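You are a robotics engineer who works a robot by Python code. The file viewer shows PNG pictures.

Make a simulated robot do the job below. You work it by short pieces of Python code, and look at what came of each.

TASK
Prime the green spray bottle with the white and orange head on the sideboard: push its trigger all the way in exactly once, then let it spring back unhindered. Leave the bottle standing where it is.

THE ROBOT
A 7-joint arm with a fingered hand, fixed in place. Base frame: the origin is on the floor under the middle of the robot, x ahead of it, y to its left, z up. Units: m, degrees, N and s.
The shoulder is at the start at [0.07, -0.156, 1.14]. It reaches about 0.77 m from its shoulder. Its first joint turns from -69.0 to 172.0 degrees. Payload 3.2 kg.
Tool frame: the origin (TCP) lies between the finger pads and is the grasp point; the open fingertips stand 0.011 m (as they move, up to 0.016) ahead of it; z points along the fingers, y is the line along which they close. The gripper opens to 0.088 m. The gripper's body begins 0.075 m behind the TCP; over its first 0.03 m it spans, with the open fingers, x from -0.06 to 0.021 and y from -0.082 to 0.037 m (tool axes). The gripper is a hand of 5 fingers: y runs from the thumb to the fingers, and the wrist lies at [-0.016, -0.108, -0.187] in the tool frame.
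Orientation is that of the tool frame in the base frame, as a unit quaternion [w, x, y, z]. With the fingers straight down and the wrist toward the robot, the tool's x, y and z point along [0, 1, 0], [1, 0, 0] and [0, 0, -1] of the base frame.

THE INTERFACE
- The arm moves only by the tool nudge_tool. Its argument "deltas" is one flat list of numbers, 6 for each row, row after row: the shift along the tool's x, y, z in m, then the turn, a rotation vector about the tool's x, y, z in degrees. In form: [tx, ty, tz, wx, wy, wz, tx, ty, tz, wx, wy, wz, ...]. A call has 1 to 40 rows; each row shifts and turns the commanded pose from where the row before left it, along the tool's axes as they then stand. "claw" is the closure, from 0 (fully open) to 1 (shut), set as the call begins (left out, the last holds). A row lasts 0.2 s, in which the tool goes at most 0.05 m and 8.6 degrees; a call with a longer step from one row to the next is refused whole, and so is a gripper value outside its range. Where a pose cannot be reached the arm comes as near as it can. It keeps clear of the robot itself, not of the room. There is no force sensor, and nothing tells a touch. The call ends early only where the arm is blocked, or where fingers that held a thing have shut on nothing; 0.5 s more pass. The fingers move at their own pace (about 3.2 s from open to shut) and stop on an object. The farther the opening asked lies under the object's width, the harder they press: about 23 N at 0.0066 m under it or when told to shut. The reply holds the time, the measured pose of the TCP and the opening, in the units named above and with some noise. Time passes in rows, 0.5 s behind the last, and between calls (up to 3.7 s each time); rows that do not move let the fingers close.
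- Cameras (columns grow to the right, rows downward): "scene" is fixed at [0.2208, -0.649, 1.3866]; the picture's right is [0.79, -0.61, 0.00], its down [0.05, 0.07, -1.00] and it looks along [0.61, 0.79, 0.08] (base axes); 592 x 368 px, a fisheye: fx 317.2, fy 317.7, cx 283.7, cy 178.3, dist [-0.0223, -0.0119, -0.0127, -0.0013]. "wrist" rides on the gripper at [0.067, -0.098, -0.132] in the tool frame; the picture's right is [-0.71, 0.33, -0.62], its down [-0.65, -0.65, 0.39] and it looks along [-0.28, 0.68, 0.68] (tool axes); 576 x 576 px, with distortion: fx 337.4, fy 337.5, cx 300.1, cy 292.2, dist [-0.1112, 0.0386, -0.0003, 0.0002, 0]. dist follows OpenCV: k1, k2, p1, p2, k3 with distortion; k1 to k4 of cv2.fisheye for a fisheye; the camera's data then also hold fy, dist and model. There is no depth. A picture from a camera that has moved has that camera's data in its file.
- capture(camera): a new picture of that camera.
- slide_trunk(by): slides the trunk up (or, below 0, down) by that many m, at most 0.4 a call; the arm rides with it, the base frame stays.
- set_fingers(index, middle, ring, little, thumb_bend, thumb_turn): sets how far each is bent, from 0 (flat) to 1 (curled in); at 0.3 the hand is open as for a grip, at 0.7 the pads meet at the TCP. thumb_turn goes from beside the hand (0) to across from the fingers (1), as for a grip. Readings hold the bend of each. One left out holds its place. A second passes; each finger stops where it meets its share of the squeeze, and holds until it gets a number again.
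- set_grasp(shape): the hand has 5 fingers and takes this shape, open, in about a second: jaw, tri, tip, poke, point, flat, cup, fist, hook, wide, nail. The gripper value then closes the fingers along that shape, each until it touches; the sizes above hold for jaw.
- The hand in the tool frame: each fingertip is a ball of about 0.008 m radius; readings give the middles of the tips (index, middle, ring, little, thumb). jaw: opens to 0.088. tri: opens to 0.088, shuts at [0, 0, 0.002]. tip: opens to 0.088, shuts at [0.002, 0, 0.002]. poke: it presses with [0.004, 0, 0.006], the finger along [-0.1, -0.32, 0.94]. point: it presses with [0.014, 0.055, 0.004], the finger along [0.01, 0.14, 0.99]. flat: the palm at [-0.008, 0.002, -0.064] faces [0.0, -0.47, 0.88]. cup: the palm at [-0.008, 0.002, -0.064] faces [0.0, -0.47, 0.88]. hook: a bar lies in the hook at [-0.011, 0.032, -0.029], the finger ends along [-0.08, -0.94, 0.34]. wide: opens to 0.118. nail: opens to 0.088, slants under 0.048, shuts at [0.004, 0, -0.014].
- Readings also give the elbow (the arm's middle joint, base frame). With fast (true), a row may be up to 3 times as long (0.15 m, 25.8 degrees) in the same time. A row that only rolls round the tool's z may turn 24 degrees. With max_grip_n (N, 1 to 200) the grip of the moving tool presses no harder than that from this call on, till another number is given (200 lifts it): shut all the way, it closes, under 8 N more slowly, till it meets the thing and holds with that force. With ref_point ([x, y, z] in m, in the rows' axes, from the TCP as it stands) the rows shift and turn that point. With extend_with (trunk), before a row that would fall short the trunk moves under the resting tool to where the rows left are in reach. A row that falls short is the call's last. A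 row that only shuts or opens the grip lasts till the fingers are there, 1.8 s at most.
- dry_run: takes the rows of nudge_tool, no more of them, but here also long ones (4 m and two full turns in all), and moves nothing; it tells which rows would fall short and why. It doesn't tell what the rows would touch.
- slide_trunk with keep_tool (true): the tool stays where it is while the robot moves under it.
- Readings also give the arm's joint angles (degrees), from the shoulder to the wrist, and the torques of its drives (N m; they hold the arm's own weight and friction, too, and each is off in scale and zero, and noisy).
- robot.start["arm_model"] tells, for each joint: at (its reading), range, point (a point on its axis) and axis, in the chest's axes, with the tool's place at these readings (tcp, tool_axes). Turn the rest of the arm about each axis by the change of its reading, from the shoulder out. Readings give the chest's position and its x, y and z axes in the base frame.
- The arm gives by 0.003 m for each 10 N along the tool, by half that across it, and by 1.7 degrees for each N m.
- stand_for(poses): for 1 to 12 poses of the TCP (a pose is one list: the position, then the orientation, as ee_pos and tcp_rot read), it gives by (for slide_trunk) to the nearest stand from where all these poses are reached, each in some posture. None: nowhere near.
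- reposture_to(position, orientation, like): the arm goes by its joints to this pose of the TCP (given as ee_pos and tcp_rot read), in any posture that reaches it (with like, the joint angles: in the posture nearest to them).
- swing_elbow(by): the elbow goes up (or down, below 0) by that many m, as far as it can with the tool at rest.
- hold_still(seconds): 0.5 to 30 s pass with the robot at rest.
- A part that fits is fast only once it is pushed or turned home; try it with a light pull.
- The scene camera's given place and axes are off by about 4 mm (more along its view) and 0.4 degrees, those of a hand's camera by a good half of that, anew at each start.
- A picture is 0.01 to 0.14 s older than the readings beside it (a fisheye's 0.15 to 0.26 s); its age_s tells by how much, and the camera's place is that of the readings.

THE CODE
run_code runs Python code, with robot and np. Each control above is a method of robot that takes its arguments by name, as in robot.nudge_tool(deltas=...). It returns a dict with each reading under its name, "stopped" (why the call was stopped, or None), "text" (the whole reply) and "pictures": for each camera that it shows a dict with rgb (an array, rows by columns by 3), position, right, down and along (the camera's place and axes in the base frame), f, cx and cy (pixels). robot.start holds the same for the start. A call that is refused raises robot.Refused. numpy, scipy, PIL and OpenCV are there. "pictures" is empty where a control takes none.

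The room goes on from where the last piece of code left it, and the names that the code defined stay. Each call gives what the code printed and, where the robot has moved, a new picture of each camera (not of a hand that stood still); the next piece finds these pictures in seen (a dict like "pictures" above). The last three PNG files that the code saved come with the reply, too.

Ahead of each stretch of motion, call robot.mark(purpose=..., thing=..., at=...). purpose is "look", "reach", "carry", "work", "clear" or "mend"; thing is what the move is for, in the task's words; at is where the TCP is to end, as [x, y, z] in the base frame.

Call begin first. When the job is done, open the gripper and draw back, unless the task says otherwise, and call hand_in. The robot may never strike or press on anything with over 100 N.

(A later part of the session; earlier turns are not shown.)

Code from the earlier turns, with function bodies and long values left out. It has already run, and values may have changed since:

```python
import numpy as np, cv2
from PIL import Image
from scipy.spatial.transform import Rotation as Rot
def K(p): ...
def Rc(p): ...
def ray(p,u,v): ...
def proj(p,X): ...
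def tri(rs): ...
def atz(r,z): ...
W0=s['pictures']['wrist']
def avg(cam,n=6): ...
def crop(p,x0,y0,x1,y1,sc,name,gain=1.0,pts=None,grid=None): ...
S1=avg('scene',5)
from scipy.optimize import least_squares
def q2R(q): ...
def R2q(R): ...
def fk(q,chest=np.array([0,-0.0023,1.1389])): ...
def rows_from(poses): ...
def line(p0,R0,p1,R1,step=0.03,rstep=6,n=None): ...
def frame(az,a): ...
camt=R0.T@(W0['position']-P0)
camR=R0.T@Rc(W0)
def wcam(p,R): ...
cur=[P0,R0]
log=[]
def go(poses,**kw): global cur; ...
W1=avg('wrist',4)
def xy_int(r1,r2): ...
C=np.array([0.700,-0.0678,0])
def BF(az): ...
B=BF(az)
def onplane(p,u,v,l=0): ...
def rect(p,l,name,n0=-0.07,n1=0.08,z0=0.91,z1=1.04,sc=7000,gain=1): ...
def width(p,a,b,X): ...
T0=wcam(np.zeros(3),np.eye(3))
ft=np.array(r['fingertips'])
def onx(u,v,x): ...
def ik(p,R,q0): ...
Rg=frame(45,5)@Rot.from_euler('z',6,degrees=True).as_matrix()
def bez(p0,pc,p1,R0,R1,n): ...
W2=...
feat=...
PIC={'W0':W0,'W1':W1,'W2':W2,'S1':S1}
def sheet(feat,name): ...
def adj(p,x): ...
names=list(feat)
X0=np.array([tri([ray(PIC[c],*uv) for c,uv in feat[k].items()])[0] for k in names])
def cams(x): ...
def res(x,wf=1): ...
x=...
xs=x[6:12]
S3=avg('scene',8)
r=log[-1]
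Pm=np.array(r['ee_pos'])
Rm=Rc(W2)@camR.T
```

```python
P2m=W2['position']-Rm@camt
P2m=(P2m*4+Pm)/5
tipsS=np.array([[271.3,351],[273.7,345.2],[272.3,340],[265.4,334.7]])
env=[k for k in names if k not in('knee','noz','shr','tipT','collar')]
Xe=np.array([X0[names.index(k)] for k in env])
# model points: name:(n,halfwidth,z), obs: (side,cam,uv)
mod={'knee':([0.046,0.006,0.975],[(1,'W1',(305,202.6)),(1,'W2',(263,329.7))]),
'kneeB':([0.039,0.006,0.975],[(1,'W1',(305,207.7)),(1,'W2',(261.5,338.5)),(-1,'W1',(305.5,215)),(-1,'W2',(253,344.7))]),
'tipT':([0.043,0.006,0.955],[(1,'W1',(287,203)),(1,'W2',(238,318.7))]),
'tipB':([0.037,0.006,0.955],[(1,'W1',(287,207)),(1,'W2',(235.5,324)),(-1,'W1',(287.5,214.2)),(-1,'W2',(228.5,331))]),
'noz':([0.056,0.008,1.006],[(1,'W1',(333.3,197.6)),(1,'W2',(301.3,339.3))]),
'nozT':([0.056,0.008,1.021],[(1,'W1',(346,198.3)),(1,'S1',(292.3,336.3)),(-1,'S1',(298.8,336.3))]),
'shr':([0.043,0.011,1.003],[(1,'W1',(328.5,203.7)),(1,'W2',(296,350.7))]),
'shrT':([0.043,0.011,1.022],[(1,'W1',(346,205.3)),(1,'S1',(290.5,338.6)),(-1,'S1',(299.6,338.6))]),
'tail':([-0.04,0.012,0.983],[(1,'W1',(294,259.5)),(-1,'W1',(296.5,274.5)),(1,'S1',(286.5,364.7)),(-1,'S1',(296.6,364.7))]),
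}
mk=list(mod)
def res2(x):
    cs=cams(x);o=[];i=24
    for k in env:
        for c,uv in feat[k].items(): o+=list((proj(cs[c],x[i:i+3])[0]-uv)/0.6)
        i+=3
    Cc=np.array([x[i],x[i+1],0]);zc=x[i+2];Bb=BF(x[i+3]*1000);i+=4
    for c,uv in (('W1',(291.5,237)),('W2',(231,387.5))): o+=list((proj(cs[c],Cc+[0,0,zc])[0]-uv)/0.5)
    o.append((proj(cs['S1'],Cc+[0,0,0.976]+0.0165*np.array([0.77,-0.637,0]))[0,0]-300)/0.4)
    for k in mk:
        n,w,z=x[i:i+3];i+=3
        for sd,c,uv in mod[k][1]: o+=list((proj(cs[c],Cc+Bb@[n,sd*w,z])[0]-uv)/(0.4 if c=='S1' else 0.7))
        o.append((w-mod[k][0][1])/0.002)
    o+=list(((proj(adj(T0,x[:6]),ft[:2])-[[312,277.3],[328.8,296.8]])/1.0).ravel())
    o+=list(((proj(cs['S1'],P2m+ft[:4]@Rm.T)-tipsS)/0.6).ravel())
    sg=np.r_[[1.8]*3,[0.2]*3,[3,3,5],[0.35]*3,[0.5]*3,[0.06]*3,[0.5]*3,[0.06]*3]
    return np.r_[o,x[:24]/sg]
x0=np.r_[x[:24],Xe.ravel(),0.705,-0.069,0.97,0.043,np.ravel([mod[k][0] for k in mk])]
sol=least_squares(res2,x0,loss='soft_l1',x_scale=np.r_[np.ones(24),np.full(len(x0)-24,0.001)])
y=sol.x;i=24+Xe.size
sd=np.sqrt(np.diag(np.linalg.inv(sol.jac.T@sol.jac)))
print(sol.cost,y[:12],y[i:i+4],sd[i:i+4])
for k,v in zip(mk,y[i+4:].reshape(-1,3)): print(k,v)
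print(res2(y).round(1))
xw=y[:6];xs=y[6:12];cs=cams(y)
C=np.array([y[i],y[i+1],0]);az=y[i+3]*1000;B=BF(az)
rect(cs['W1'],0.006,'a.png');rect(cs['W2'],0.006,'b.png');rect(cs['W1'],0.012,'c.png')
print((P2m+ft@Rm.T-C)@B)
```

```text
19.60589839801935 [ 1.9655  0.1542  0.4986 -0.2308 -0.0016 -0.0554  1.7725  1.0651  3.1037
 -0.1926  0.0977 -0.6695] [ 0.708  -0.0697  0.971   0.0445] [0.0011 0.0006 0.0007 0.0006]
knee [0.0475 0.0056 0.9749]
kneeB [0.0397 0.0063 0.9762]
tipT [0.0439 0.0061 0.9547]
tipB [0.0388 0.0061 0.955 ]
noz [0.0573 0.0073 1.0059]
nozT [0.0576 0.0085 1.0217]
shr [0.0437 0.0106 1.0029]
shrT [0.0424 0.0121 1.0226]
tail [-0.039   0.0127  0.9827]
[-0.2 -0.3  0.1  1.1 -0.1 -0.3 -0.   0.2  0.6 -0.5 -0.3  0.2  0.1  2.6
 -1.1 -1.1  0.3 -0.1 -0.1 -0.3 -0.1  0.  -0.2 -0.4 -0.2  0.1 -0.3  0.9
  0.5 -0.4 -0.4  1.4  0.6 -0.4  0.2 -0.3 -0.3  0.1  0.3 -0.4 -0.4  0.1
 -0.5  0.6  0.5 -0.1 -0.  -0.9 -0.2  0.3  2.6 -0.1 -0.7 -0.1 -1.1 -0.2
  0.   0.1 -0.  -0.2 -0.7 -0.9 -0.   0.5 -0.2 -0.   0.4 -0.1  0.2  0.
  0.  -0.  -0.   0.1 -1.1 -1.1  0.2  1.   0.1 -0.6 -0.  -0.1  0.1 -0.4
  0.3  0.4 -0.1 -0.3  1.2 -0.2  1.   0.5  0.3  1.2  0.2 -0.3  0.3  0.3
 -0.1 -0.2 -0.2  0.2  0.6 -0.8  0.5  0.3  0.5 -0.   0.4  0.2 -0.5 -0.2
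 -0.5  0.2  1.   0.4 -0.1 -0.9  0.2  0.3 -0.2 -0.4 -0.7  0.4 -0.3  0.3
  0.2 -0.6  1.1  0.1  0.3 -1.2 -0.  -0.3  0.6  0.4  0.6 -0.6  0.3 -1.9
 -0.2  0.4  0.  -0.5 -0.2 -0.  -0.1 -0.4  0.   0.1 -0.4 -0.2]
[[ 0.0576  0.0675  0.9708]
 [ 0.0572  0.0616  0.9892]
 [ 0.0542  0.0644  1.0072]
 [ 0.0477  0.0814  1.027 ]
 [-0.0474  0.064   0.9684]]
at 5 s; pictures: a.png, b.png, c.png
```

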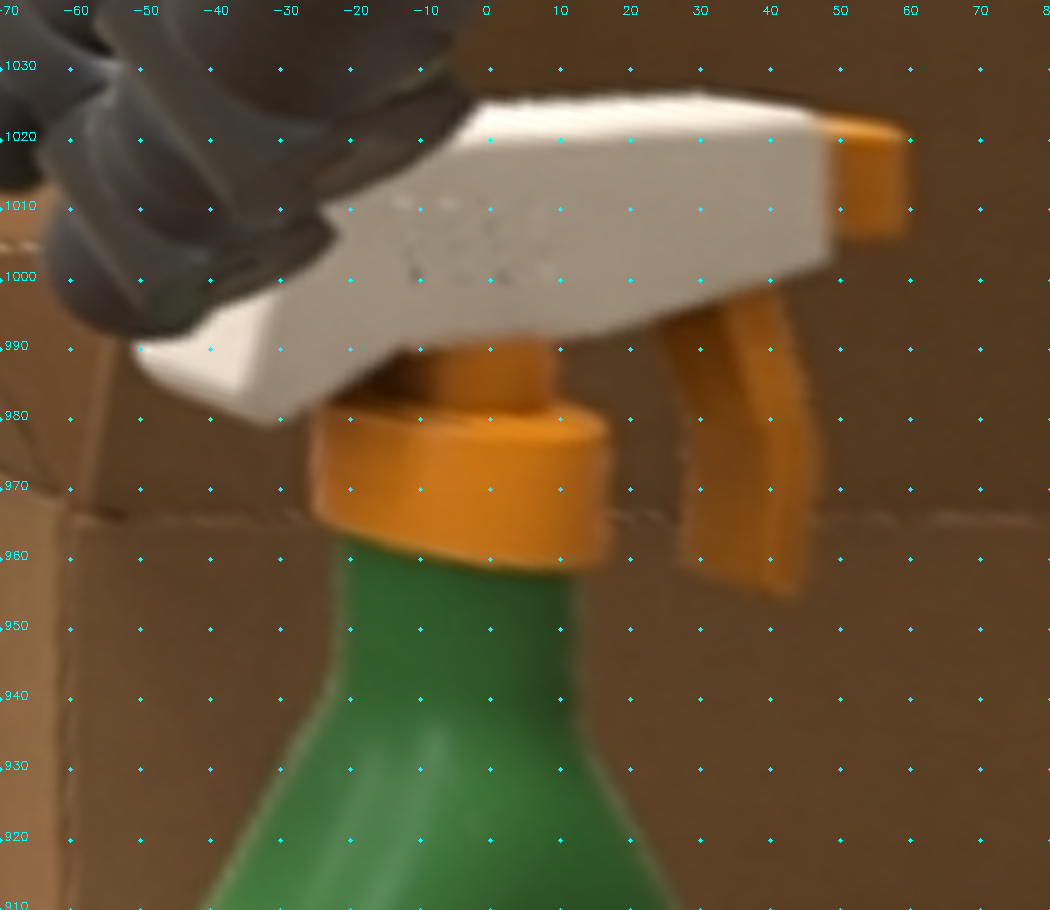

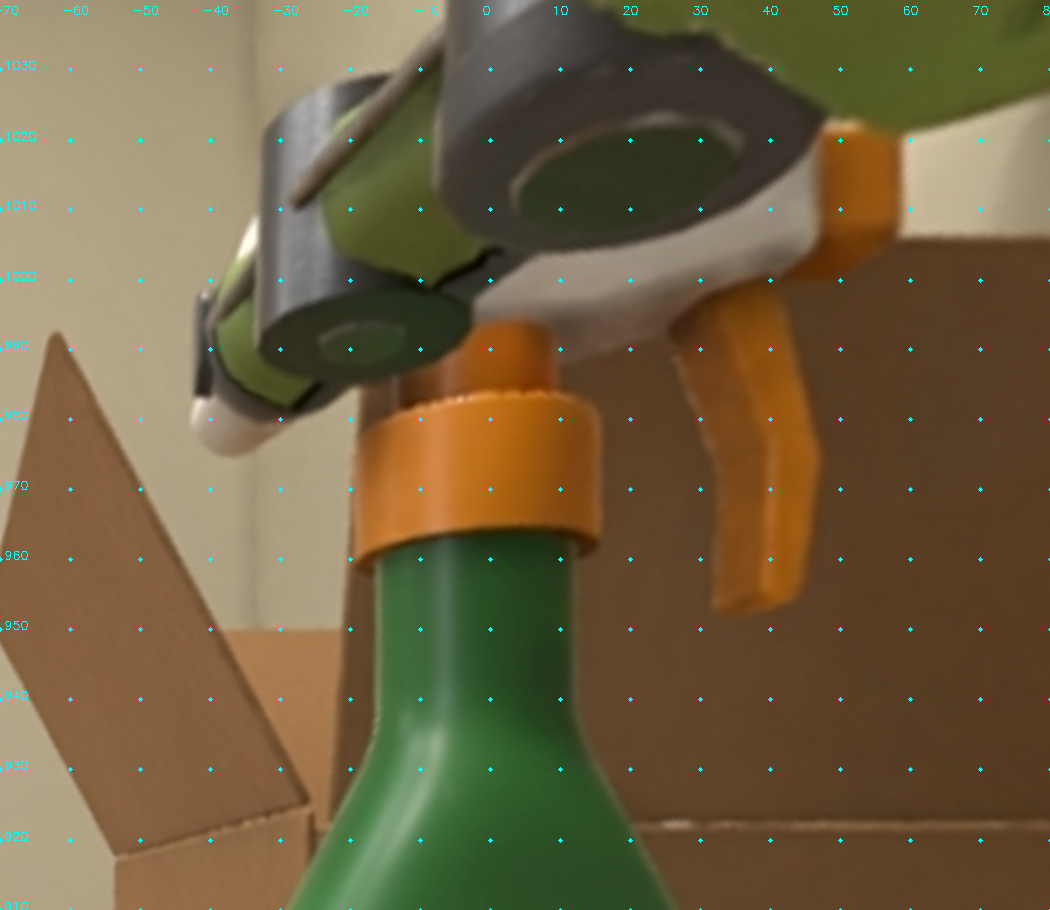

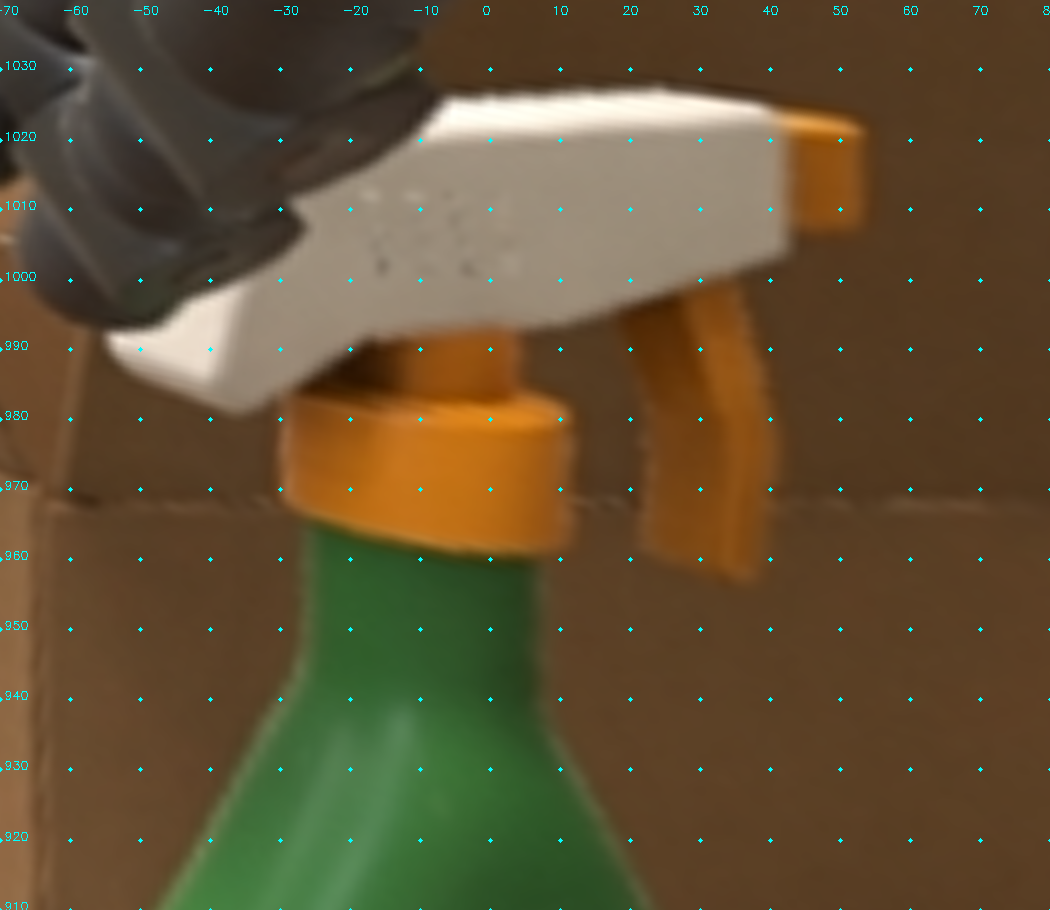

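```python
Gt=C+B@np.array([0.012,0.0015,0.9695])
robot.mark(purpose='reach',thing='trigger of the green spray bottle',at=[float(v) for v in Gt])
r=robot.set_fingers(ring=0.1,little=0.1,thumb_bend=0.38);log.append(r);print(r['text'])
ft=np.array(r['fingertips'])
tb=(Gt+ft@Rm.T-C)@B;print(tb)
ok=tb[0,0]>0.06 and tb[2,0]>0.07 and tb[4,0]<-0.031
if ok:
    tgt=cur[0]+(Gt-P2m)
    poses=bez(cur[0],tgt-0.02*Rg[:,2],tgt,Rg,Rg,6)
    r=go(poses)
    W3=avg('wrist',4);S4=avg('scene',4)
    W3a=adj(W3,xw)
    R3=Rc(W3)@camR.T;P3=W3['position']-R3@camt
    ft=np.array(r['fingertips']);print((P3+ft@R3.T-C)@B)
    MP=np.array([[n,w,z] for n,w,z in y[i+4:].reshape(-1,3)]+[[0,0,0.971]])
    crop(W3,230,240,400,450,5,'a.png',1.3,pts=proj(W3a,C+MP@B.T),grid=10)
    crop(S4,255,325,325,368,16,'b.png',1.4,pts=proj(adj(S4,xs),P3+ft@R3.T),grid=5)
    rect(W3a,0.006,'c.png',gain=1.3)
```

```text
time_s: 6.5
ee_pos: [0.6657, -0.0188, 0.9748]
tcp_rot: [0.637, 0.319, 0.664, -0.226]
opening: 0.0792
shape: fingers
bend: [0.3, 0.3, 0.21, 0.21, 0.37, 0.98]
fingertips: [[0.009, 0.0506, -0.0009], [-0.0098, 0.0523, 0.0034], [-0.0304, 0.0611, -0.005], [-0.0505, 0.0513, -0.0234], [0.0008, -0.0446, 0.0033]]
joint angles: [109.7, -1.2, 35.0, 81.9, -159.8, -72.0, 57.0]
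joint torques: [13.36, 1.18, 3.86, -3.87, -0.69, -0.95, 0.2]
elbow: [0.3103, -0.1322, 1.1984]
trunk travel left (down, up): [-0.766, 0.074]
chest position: [0.002, -0.0009, 1.1389]
chest axes: [[1.0, 0.0, -0.0011], [0.0, 1.0, 0.0005], [0.0011, -0.0005, 1.0]]
[[ 0.0633  0.003   0.9662]
 [ 0.0629 -0.0029  0.9846]
 [ 0.0694  0.0037  1.0067]
 [ 0.0574  0.0203  1.0271]
 [-0.0322 -0.0015  0.9636]]
at 7 s; pictures: scene, wrist
```

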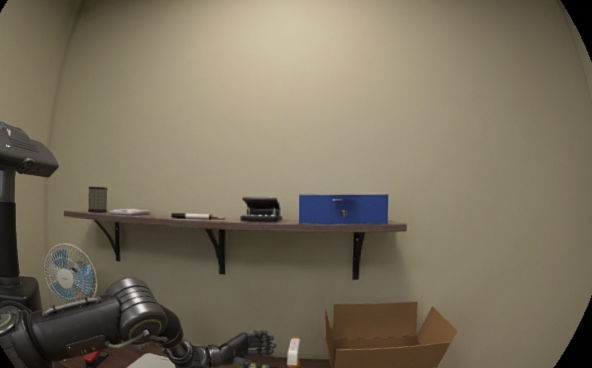

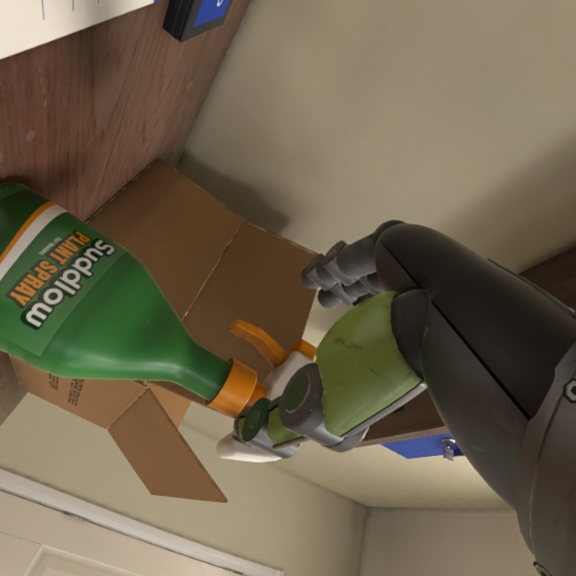

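```python
dR=Rot.from_euler('z',-1,degrees=True).as_matrix()
Rg2=Rg@dR
Gt=C+B@np.array([0.012,0.001,0.9708])
print((Gt+ft@(Rm@dR).T-C)@B)
robot.mark(purpose='reach',thing='trigger of the green spray bottle',at=[float(v) for v in Gt])
tgt=cur[0]+(Gt-P2m)
poses=bez(cur[0],tgt-0.018*Rg[:,2],tgt,Rg,Rg2,6)
r=go(poses)
MP=np.array([[n,w,z] for n,w,z in y[i+4:].reshape(-1,3)]+[[0,0,0.971]])
def look(r,n=4):
    W=avg('wrist',n);S=avg('scene',n);Wa=adj(W,xw)
    R=Rc(W)@camR.T;P=W['position']-R@camt
    ft=np.array(r['fingertips']);print('tips in bottle frame\n',(P+ft@R.T-C)@B)
    crop(W,230,240,400,450,5,'a.png',1.3,pts=proj(Wa,C+MP@B.T),grid=10)
    crop(S,255,325,325,368,16,'b.png',1.4,pts=proj(adj(S,xs),P+ft@R.T),grid=5)
    rect(Wa,0.006,'c.png',gain=1.3)
    return W,S,P,R
W3,S4,P3,R3=look(r)
```

```text
[[ 0.0632  0.0025  0.9666]
 [ 0.0632 -0.0034  0.985 ]
 [ 0.07    0.0033  1.007 ]
 [ 0.0583  0.0199  1.0276]
 [-0.0323 -0.0021  0.9656]]
time_s: 8.2
ee_pos: [0.7161, -0.0622, 0.9733]
tcp_rot: [0.636, 0.31, 0.668, -0.229]
opening: 0.0794
shape: fingers
bend: [0.3, 0.3, 0.1, 0.08, 0.0, 0.98]
fingertips: [[0.009, 0.0506, -0.0009], [-0.0098, 0.0523, 0.0034], [-0.0325, 0.073, -0.014], [-0.0525, 0.058, -0.0289], [0.0008, -0.0446, 0.0033]]
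joint angles: [110.3, -7.4, 19.4, 70.7, -154.9, -57.8, 66.5]
joint torques: [14.19, 1.18, 1.55, -5.0, -0.35, -1.02, 0.24]
elbow: [0.3085, -0.1125, 1.2012]
joints allow a turn about the tool's z of: [50.0, -40.0]
trunk travel left (down, up): [-0.766, 0.074]
chest position: [0.0015, -0.0009, 1.1404]
chest axes: [[1.0, 0.0, -0.0012], [0.0, 1.0, 0.0005], [0.0012, -0.0005, 1.0]]
err [ 0.0016 -0.0014  0.001 ] [-0.3096 -0.0711  0.0665]
tips in bottle frame
 [[ 0.0633  0.0046  0.9682]
 [ 0.0634 -0.0013  0.9867]
 [ 0.0817  0.0142  1.0125]
 [ 0.0648  0.0273  1.0323]
 [-0.0321 -0.0007  0.9673]]
at 8 s; pictures: scene, wrist, a.png, b.png, c.png
```

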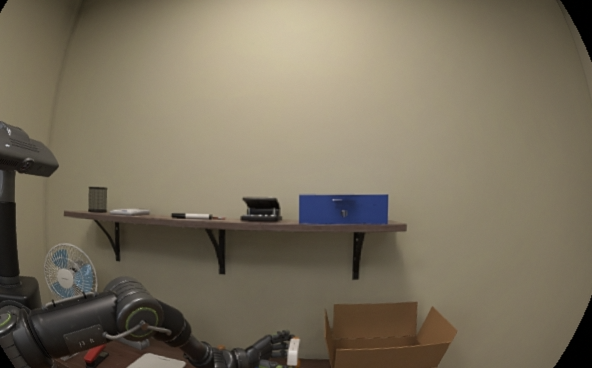

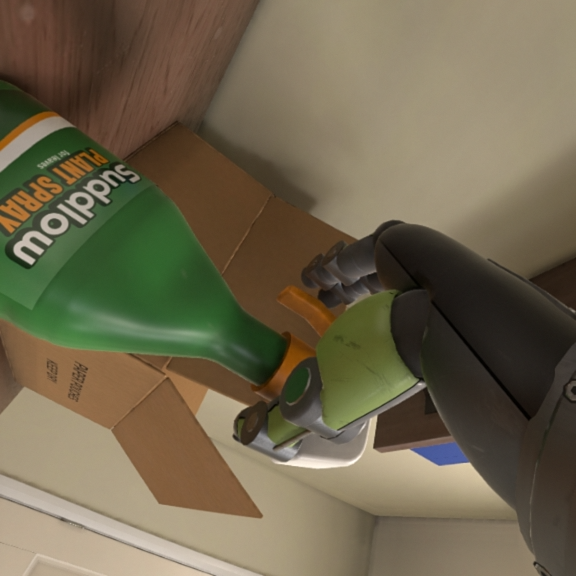

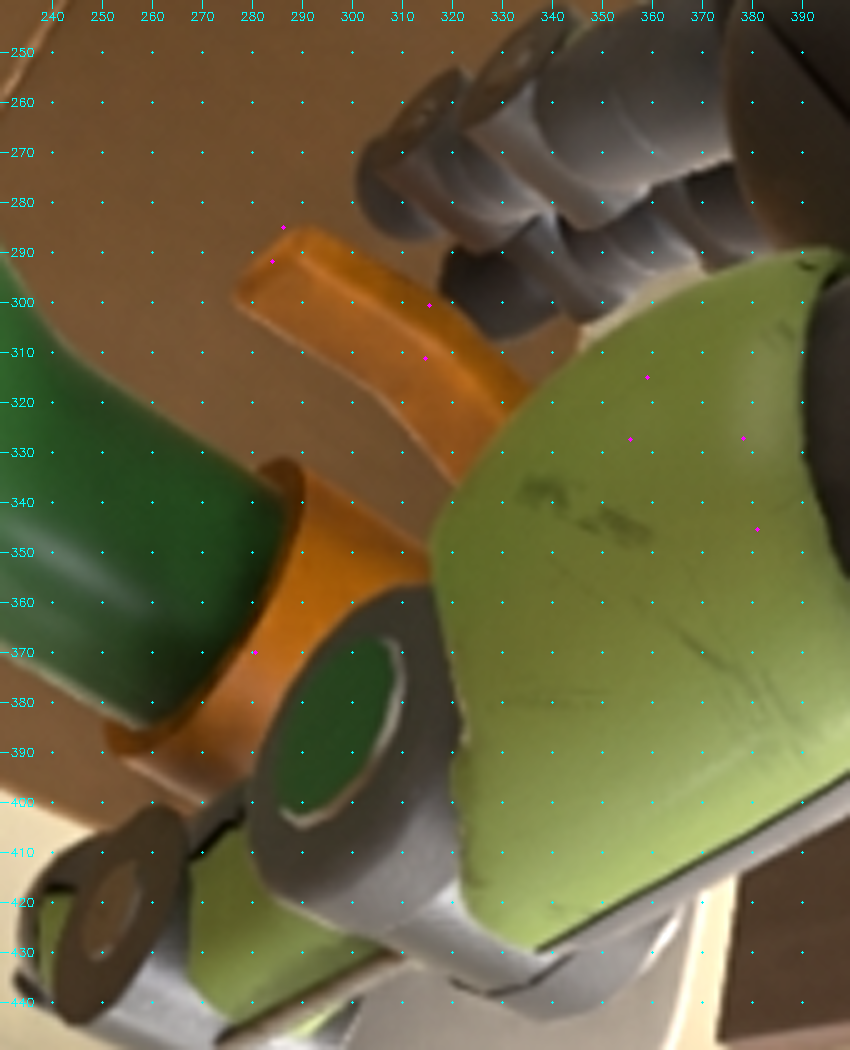

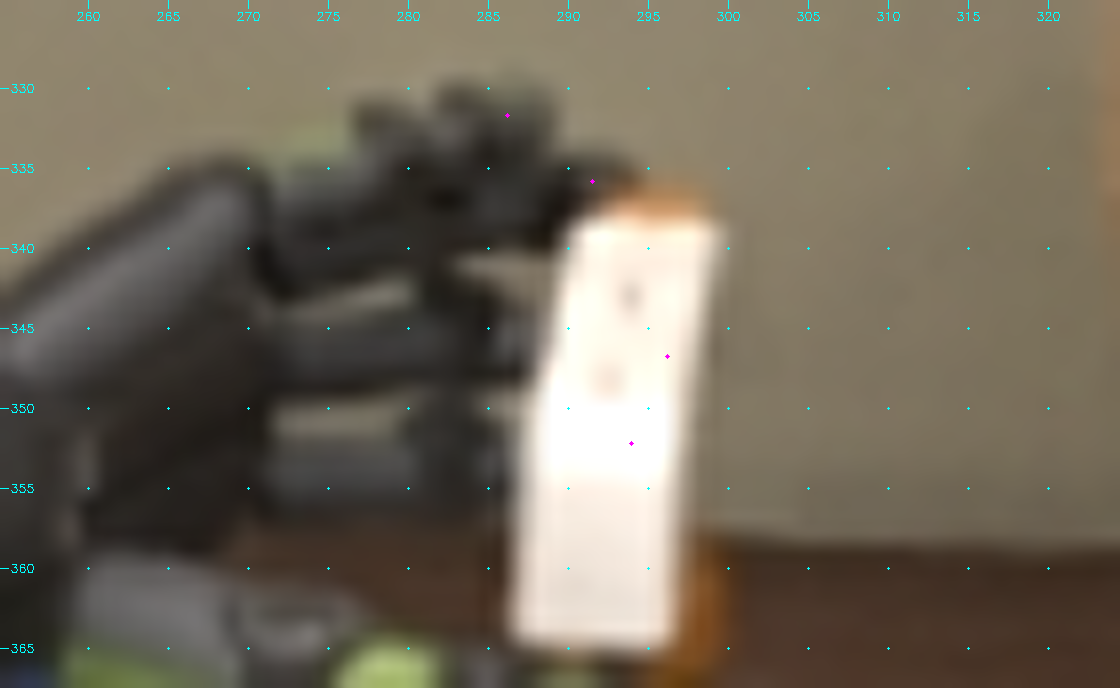

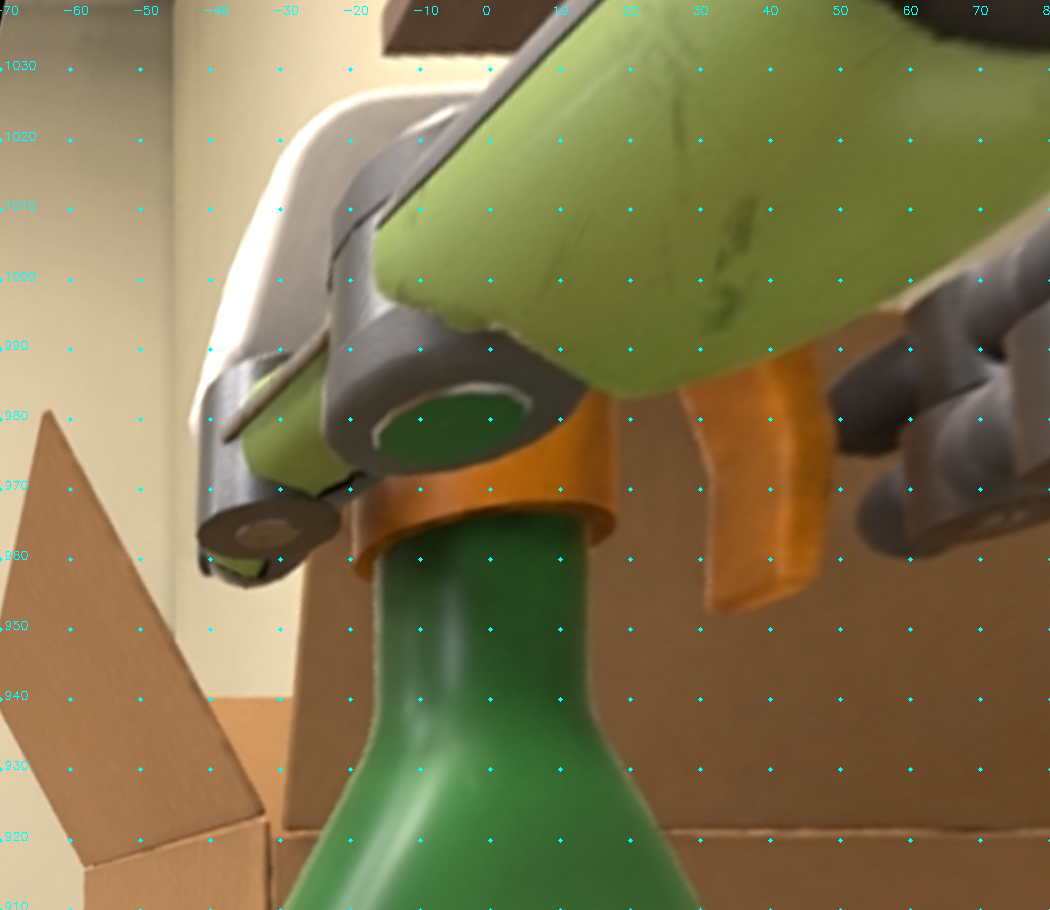

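```python
M={k:v for k,v in zip(mk,y[i+4:].reshape(-1,3))}
obs3=[('tipT',1,(289.7,284.3)),('knee',1,(318,301)),('tipB',1,(287,290.7)),('tipB',-1,(275,299.5)),('kneeB',-1,(304,319))]
W3a=adj(W3,xw)
for k,sd_,uv in obs3:
    n,w,z=M[k];print(k,sd_,proj(W3a,C+B@[n,sd_*w,z])[0]-uv, onplane(W3a,*uv,sd_*w)-[n,sd_*w,z])
def neck(p,z=0.948):
    o=np.array(p['position']);d=(C-o)[:2];D=np.linalg.norm(d);d/=D;t=np.array([-d[1],d[0],0])
    ss=np.linspace(-0.022,0.022,441);out=[]
    for zz in np.linspace(z-0.004,z+0.004,9):
        uv=proj(p,C+[0,0,zz]+ss[:,None]*t).astype(np.float32)
        c=cv2.remap(np.asarray(p['rgb'],np.float32),uv[None,:,0],uv[None,:,1],cv2.INTER_LINEAR)[0]
        g=c[:,0]-c[:,1]*0.5
        e=[]
        for a,b in ((55,110),(385,330)):
            th=(g[a]+g[b])/2;idx=np.arange(a,b,1 if b>a else -1);e.append(ss[idx[np.argmax(g[idx]<th)]])
        out.append(e)
    e=np.mean(out,0);return D,e.mean(),2*D*np.sin(np.arctan((e[1]-e[0])/2/D)),np.degrees(np.arctan2(d[1],d[0]))
for p in (cs['W1'],cs['W2'],W3a): print(np.array(neck(p)))
Xe2=y[24:24+Xe.size].reshape(-1,3)
crop(W3,80,100,330,530,3,'a.png',1.3,pts=proj(W3a,Xe2))
print(P3,log[-1]['ee_pos'])
```

```text
tipT 1 [-3.4333  0.6318] [0.0019 0.     0.0017]
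knee 1 [-2.5547 -0.3798] [0.0009 0.     0.0017]
tipB 1 [-3.0094  1.1359] [ 0.0019 -0.      0.0014]
tipB -1 [-2.3385  1.838 ] [0.0021 0.     0.0009]
kneeB -1 [-2.0316  0.8751] [ 0.0014 -0.      0.0011]
[ 0.3611 -0.      0.0261 -6.2546]
[  0.2202   0.0002   0.0258 -23.1744]
[  0.1606   0.0014   0.0262 -15.6271]
[ 0.7148 -0.0592  0.9724] [0.7161, -0.0622, 0.9733]
at 8 s; pictures: a.png
```

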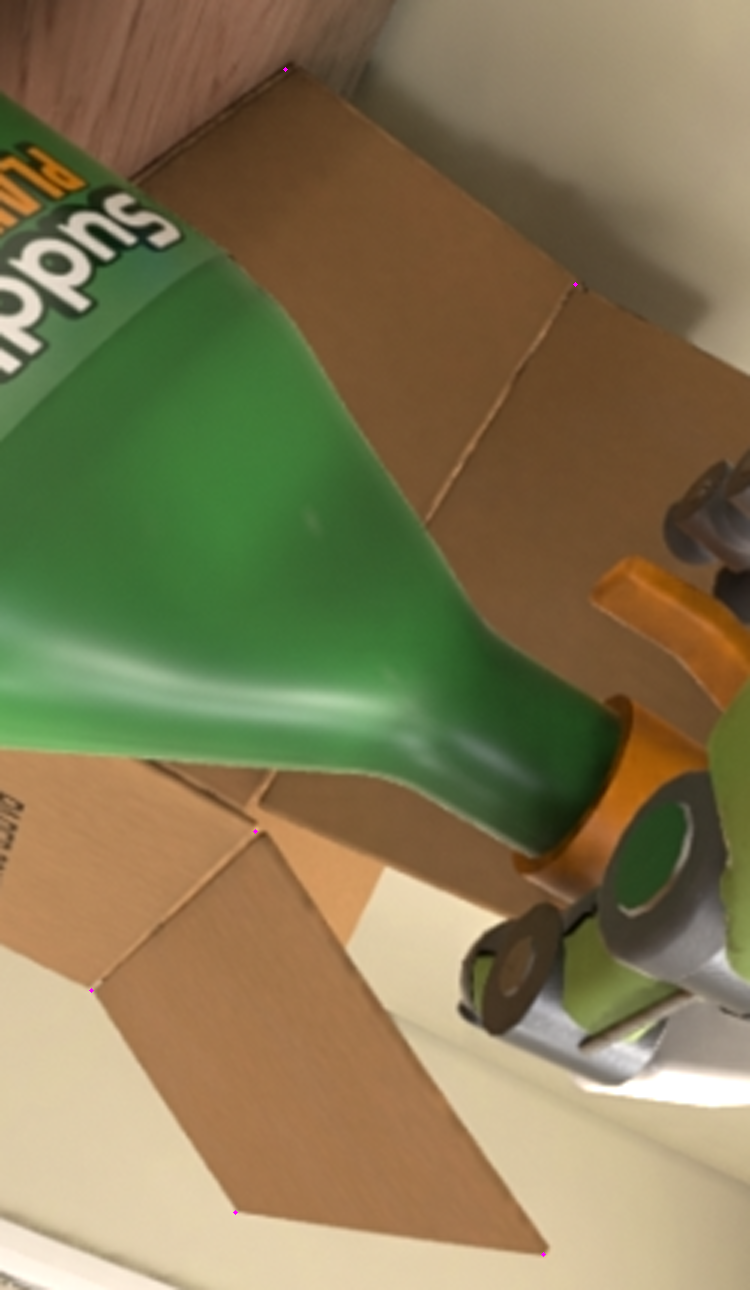

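```python
robot.mark(purpose='work',thing='trigger of the green spray bottle',at=[float(v) for v in Gt])
r=robot.set_fingers(index=0.40,thumb_bend=0.455);log.append(r);print(r['text'])
W4,S5,P4,R4=look(r,2)
def samecam(W):
    c=dict(W3a);c['rgb']=W['rgb'];return c
print(np.array(neck(samecam(W4))))
```

```text
time_s: 9.4
ee_pos: [0.7156, -0.0614, 0.9706]
tcp_rot: [0.636, 0.31, 0.668, -0.229]
opening: 0.0662
shape: fingers
bend: [0.39, 0.3, 0.1, 0.08, 0.34, 0.97]
fingertips: [[0.0093, 0.0412, 0.001], [-0.0098, 0.0523, 0.0034], [-0.0325, 0.073, -0.014], [-0.0525, 0.058, -0.0289], [0.0025, -0.0392, 0.0035]]
joint angles: [110.3, -7.4, 19.5, 70.8, -154.8, -57.8, 66.5]
joint torques: [14.64, 2.1, 1.52, -4.98, -0.41, -1.23, 0.17]
elbow: [0.3092, -0.1139, 1.2006]
trunk travel left (down, up): [-0.766, 0.074]
chest position: [0.0017, -0.0007, 1.1403]
chest axes: [[1.0, 0.0, -0.0014], [0.0, 1.0, 0.0004], [0.0014, -0.0004, 1.0]]
tips in bottle frame
 [[ 0.0532  0.0016  0.9663]
 [ 0.0626 -0.0023  0.9861]
 [ 0.081   0.0132  1.0119]
 [ 0.0641  0.0263  1.0316]
 [-0.0274 -0.0019  0.9657]]
[  0.1606   0.0006   0.0259 -15.6271]
at 9 s; pictures: scene, wrist, a.png, b.png, c.png
```

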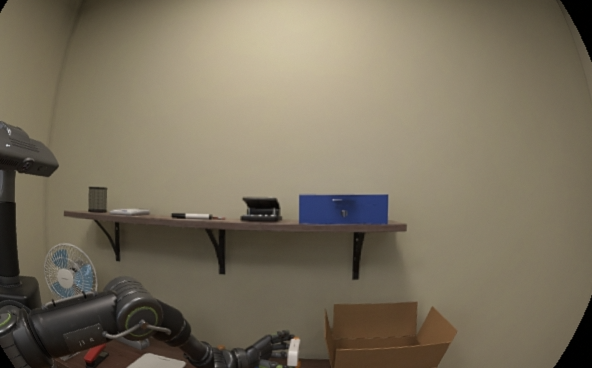

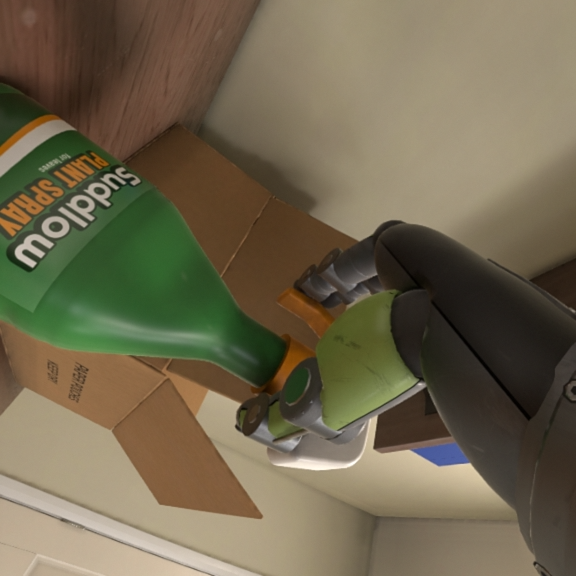

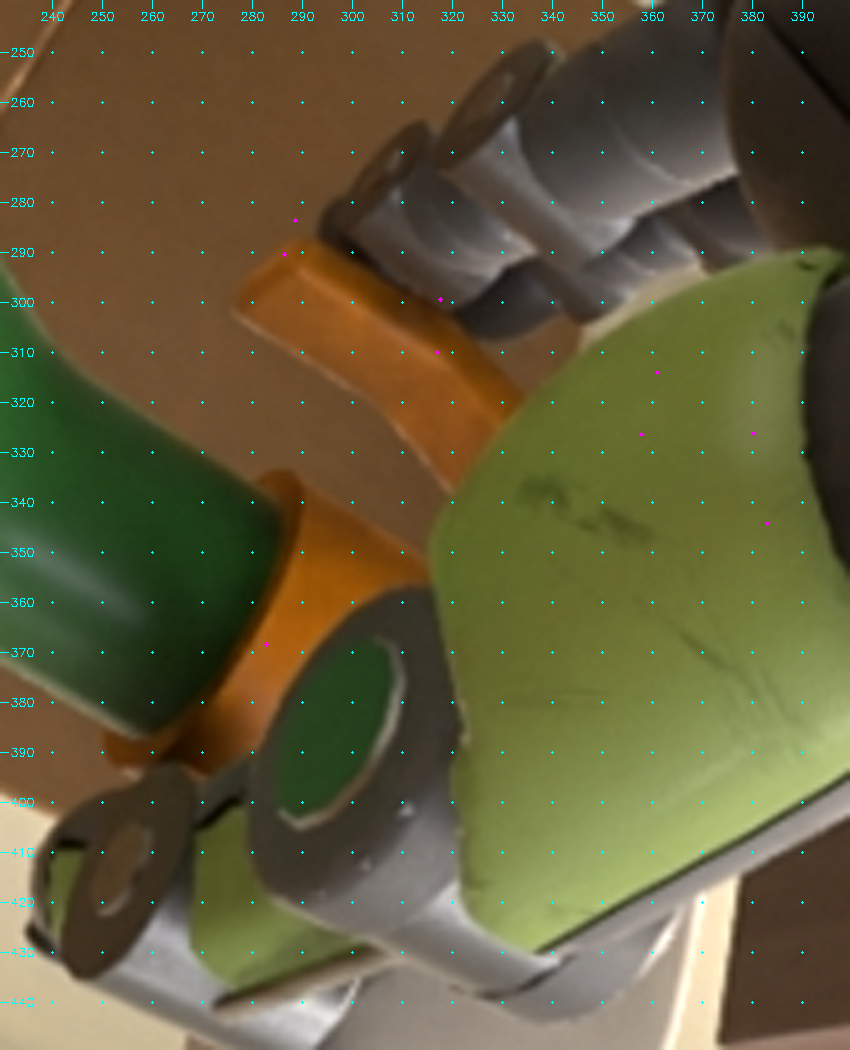

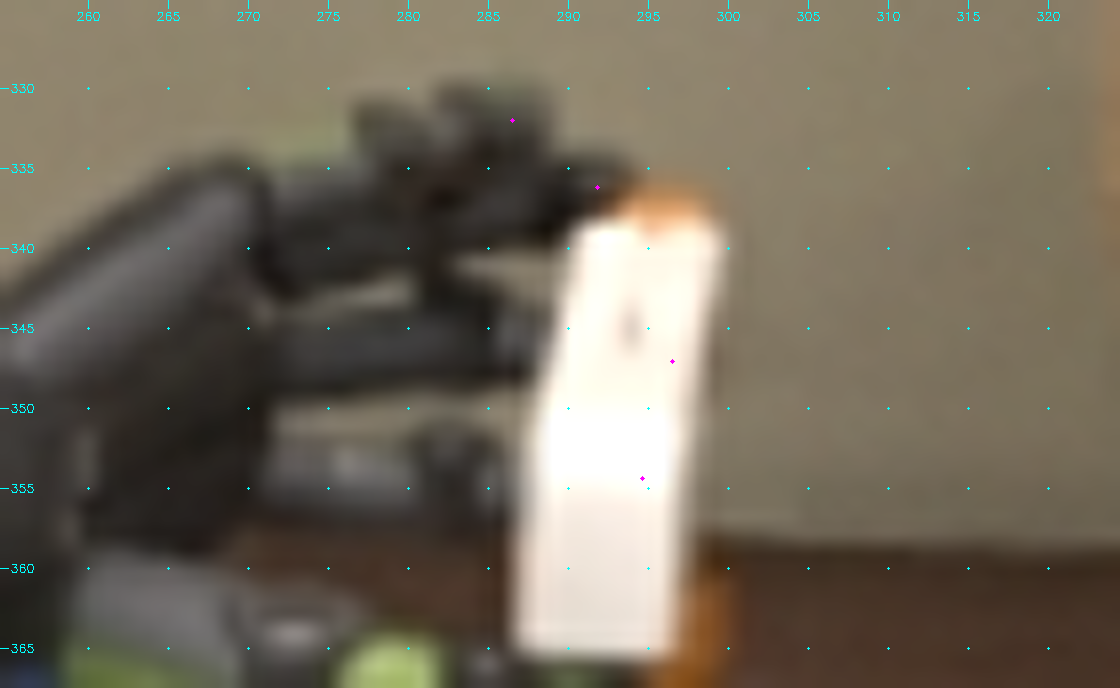

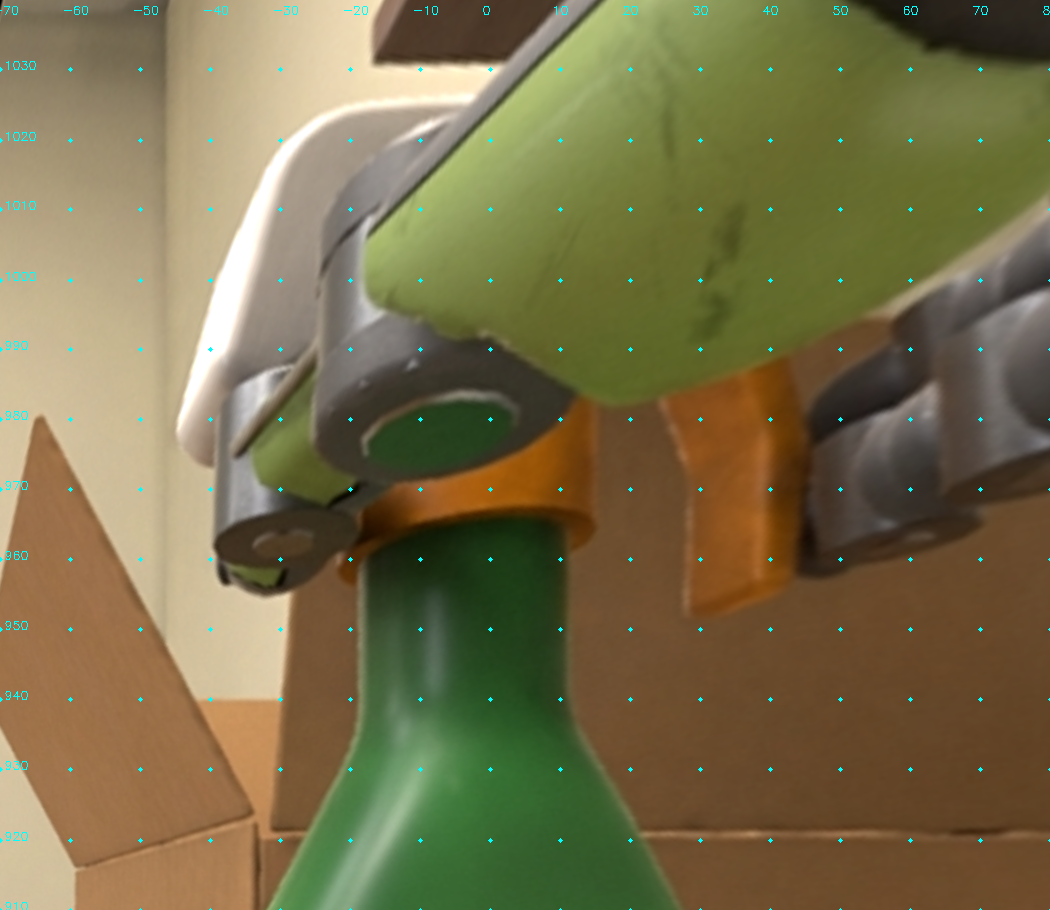

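```python
robot.mark(purpose='work',thing='trigger of the green spray bottle',at=[float(v) for v in Gt])
frames=[]
def snap(r):
    W=robot.capture(camera='wrist')['pictures']['wrist'];frames.append(W);log.append(r)
    nk=neck(samecam(W),0.944)
    print(r['time_s'],r['bend'],r['fingertips'][0],r['fingertips'][4],r['opening'],np.array(nk[1:3]),r['stopped'])
    return nk[1]
r=robot.set_fingers(index=0.68,thumb_bend=0.46);off=snap(r)
for k in range(6):
    if abs(off)>0.006:
        r=robot.set_fingers(index=r['bend'][0]);snap(r);print('halted');break
    y0=r['fingertips'][0][1]
    r=robot.hold_still(seconds=0.5);off=snap(r)
    if abs(r['fingertips'][0][1]-y0)<0.0003: break
print(r['text'])
W5,S6,P5,R5=look(r,2)
```

```text
10.5 [0.46, 0.3, 0.1, 0.08, 0.42, 0.97] [0.0156, 0.0331, 0.0039] [0.0024, -0.0405, 0.0013] 0.0582 [-0.0019  0.0268] None
11.0 [0.46, 0.3, 0.1, 0.08, 0.43, 0.97] [0.0156, 0.0331, 0.0039] [0.0024, -0.0405, 0.0013] 0.0582 [-0.0018  0.0267] None
time_s: 11.0
ee_pos: [0.7165, -0.0605, 0.9734]
tcp_rot: [0.636, 0.311, 0.668, -0.229]
opening: 0.0582
shape: fingers
bend: [0.46, 0.3, 0.1, 0.08, 0.43, 0.97]
fingertips: [[0.0156, 0.0331, 0.0039], [-0.0098, 0.0523, 0.0034], [-0.0325, 0.073, -0.014], [-0.0525, 0.058, -0.0289], [0.0024, -0.0405, 0.0013]]
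joint angles: [110.3, -7.4, 19.5, 70.7, -154.9, -57.8, 66.5]
joint torques: [13.03, 1.67, 1.36, -4.12, -0.02, -0.86, 0.13]
elbow: [0.3074, -0.1121, 1.2008]
trunk travel left (down, up): [-0.766, 0.074]
chest position: [0.0014, -0.0005, 1.1403]
chest axes: [[1.0, 0.0, -0.0011], [0.0, 1.0, 0.0002], [0.0011, -0.0002, 1.0]]
tips in bottle frame
 [[ 0.046   0.      0.9591]
 [ 0.0629 -0.0015  0.9861]
 [ 0.0812  0.014   1.012 ]
 [ 0.0642  0.0271  1.0317]
 [-0.0285  0.0011  0.9656]]
at 11 s; pictures: scene, wrist, a.png, b.png, c.png
```

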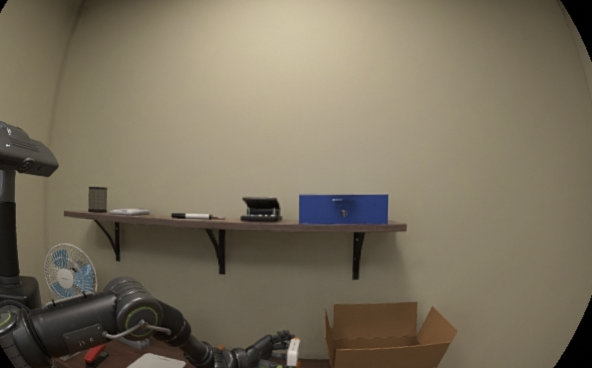

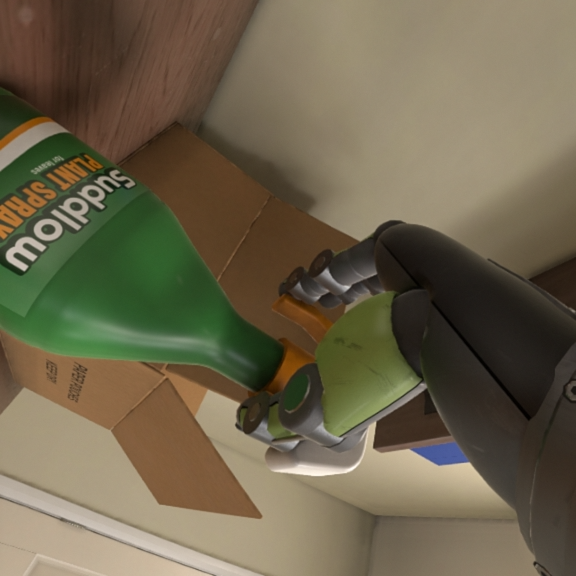

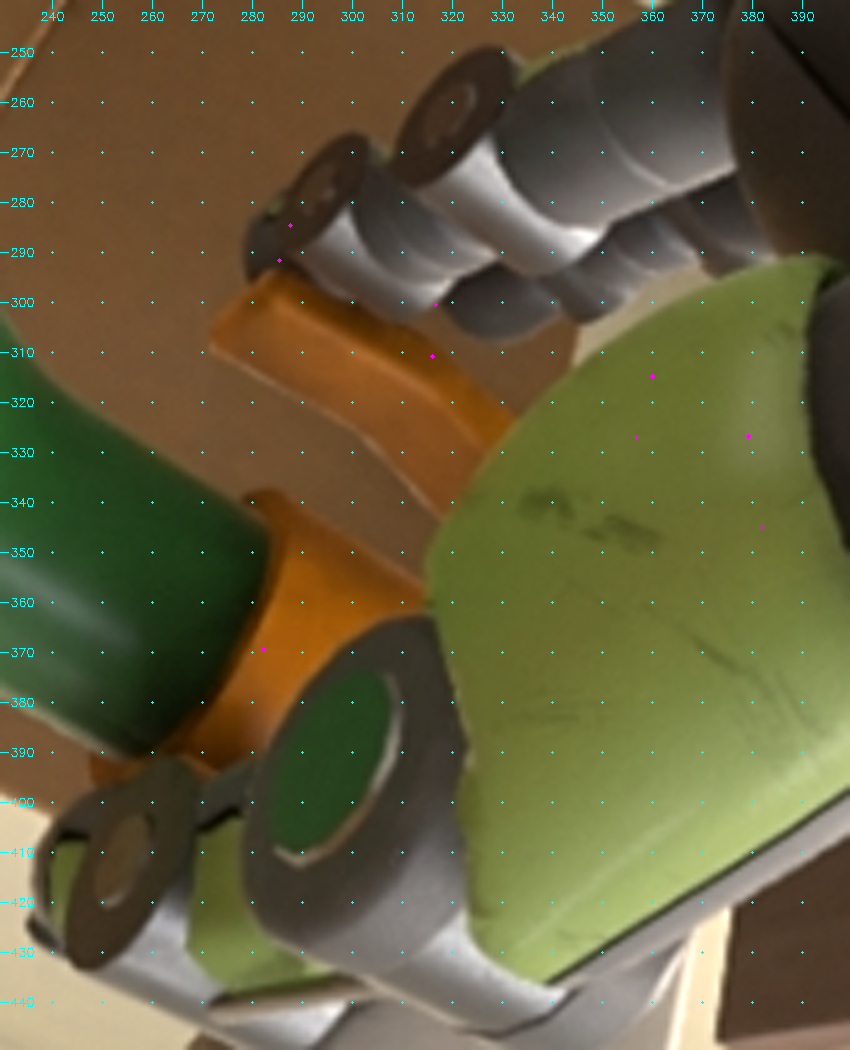

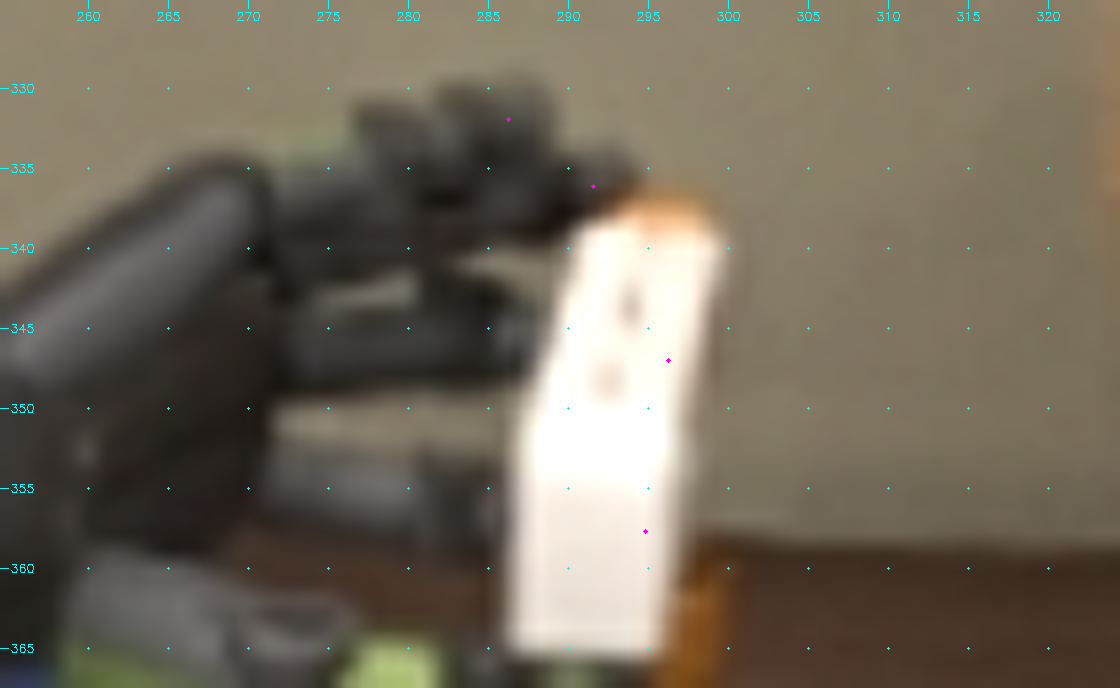

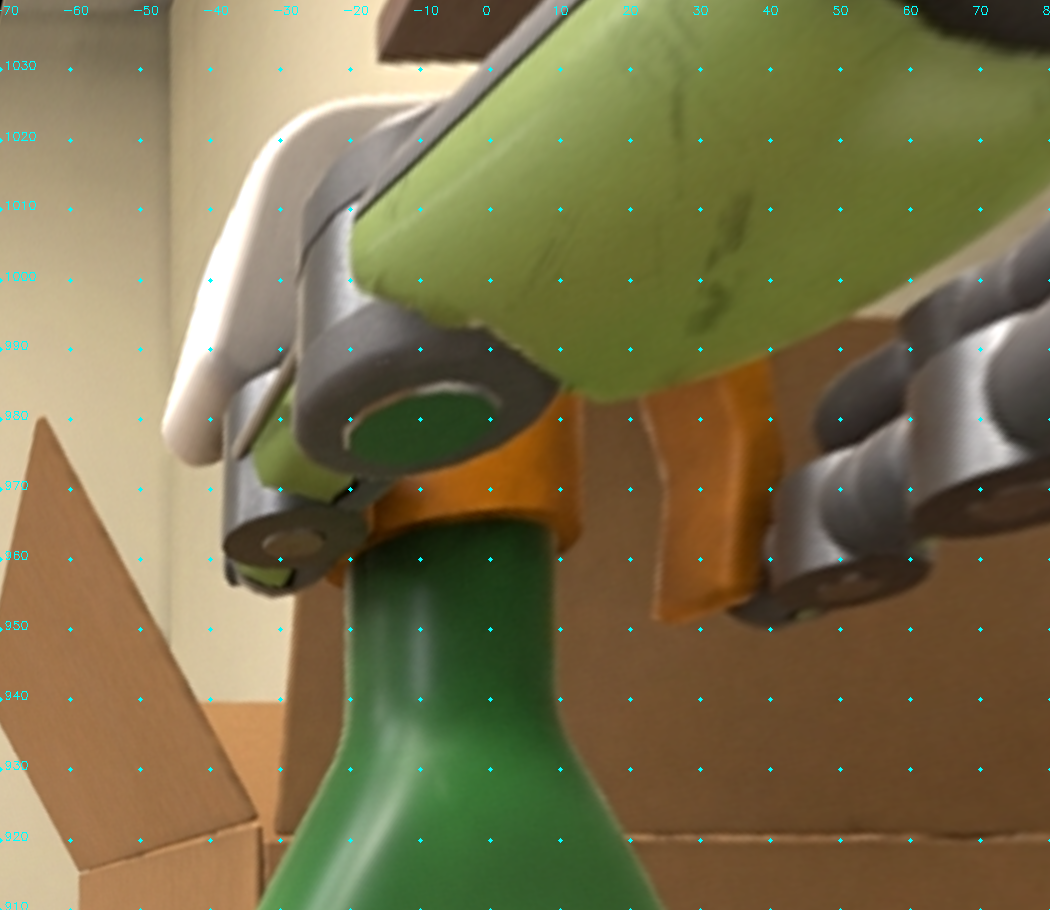

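```python
robot.mark(purpose='work',thing='trigger of the green spray bottle',at=[float(v) for v in Gt])
r=robot.set_fingers(index=0.68,thumb_bend=0.50);off=snap(r)
print(r['text'])
W6,S7,P6,R6=look(r,2)
ims=[rect(samecam(W),0.006,'t.png',n0=-0.05,n1=0.07,z0=0.93,z1=1.0,sc=5000,gain=1.3) for W in (W3,W4,W5,W6)]
crop(W6,230,240,400,450,5,'a.png',1.3,grid=10)
crop(S7,255,325,325,368,16,'b.png',1.4,grid=5)
Image.fromarray(np.vstack([np.hstack(ims[:2]),np.hstack(ims[2:])])).save('c.png')
```

```text
12.7 [0.5, 0.3, 0.1, 0.08, 0.4, 0.97] [0.0114, 0.0277, 0.003] [0.0021, -0.0377, 0.0039] 0.0518 [-0.0007  0.0263] None
time_s: 12.7
ee_pos: [0.7161, -0.0602, 0.9734]
tcp_rot: [0.636, 0.309, 0.668, -0.23]
opening: 0.0518
shape: fingers
bend: [0.5, 0.3, 0.1, 0.08, 0.4, 0.97]
fingertips: [[0.0114, 0.0277, 0.003], [-0.0098, 0.0523, 0.0034], [-0.0325, 0.073, -0.014], [-0.0525, 0.058, -0.0289], [0.0021, -0.0377, 0.0039]]
joint angles: [110.6, -7.5, 19.5, 71.1, -154.6, -57.8, 66.2]
joint torques: [16.76, 2.04, 2.14, -6.03, -0.83, -1.69, 0.24]
elbow: [0.309, -0.1132, 1.2052]
trunk travel left (down, up): [-0.766, 0.074]
chest position: [0.0023, -0.0003, 1.1389]
chest axes: [[1.0, 0.0, -0.0018], [0.0, 1.0, 0.0005], [0.0018, -0.0005, 1.0]]
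tips in bottle frame
 [[ 0.0411  0.0002  0.9621]
 [ 0.0637 -0.0019  0.9852]
 [ 0.0821  0.0136  1.0111]
 [ 0.0652  0.0266  1.0309]
 [-0.0249 -0.0018  0.9654]]
at 13 s; pictures: scene, wrist, a.png, b.png, c.png
```

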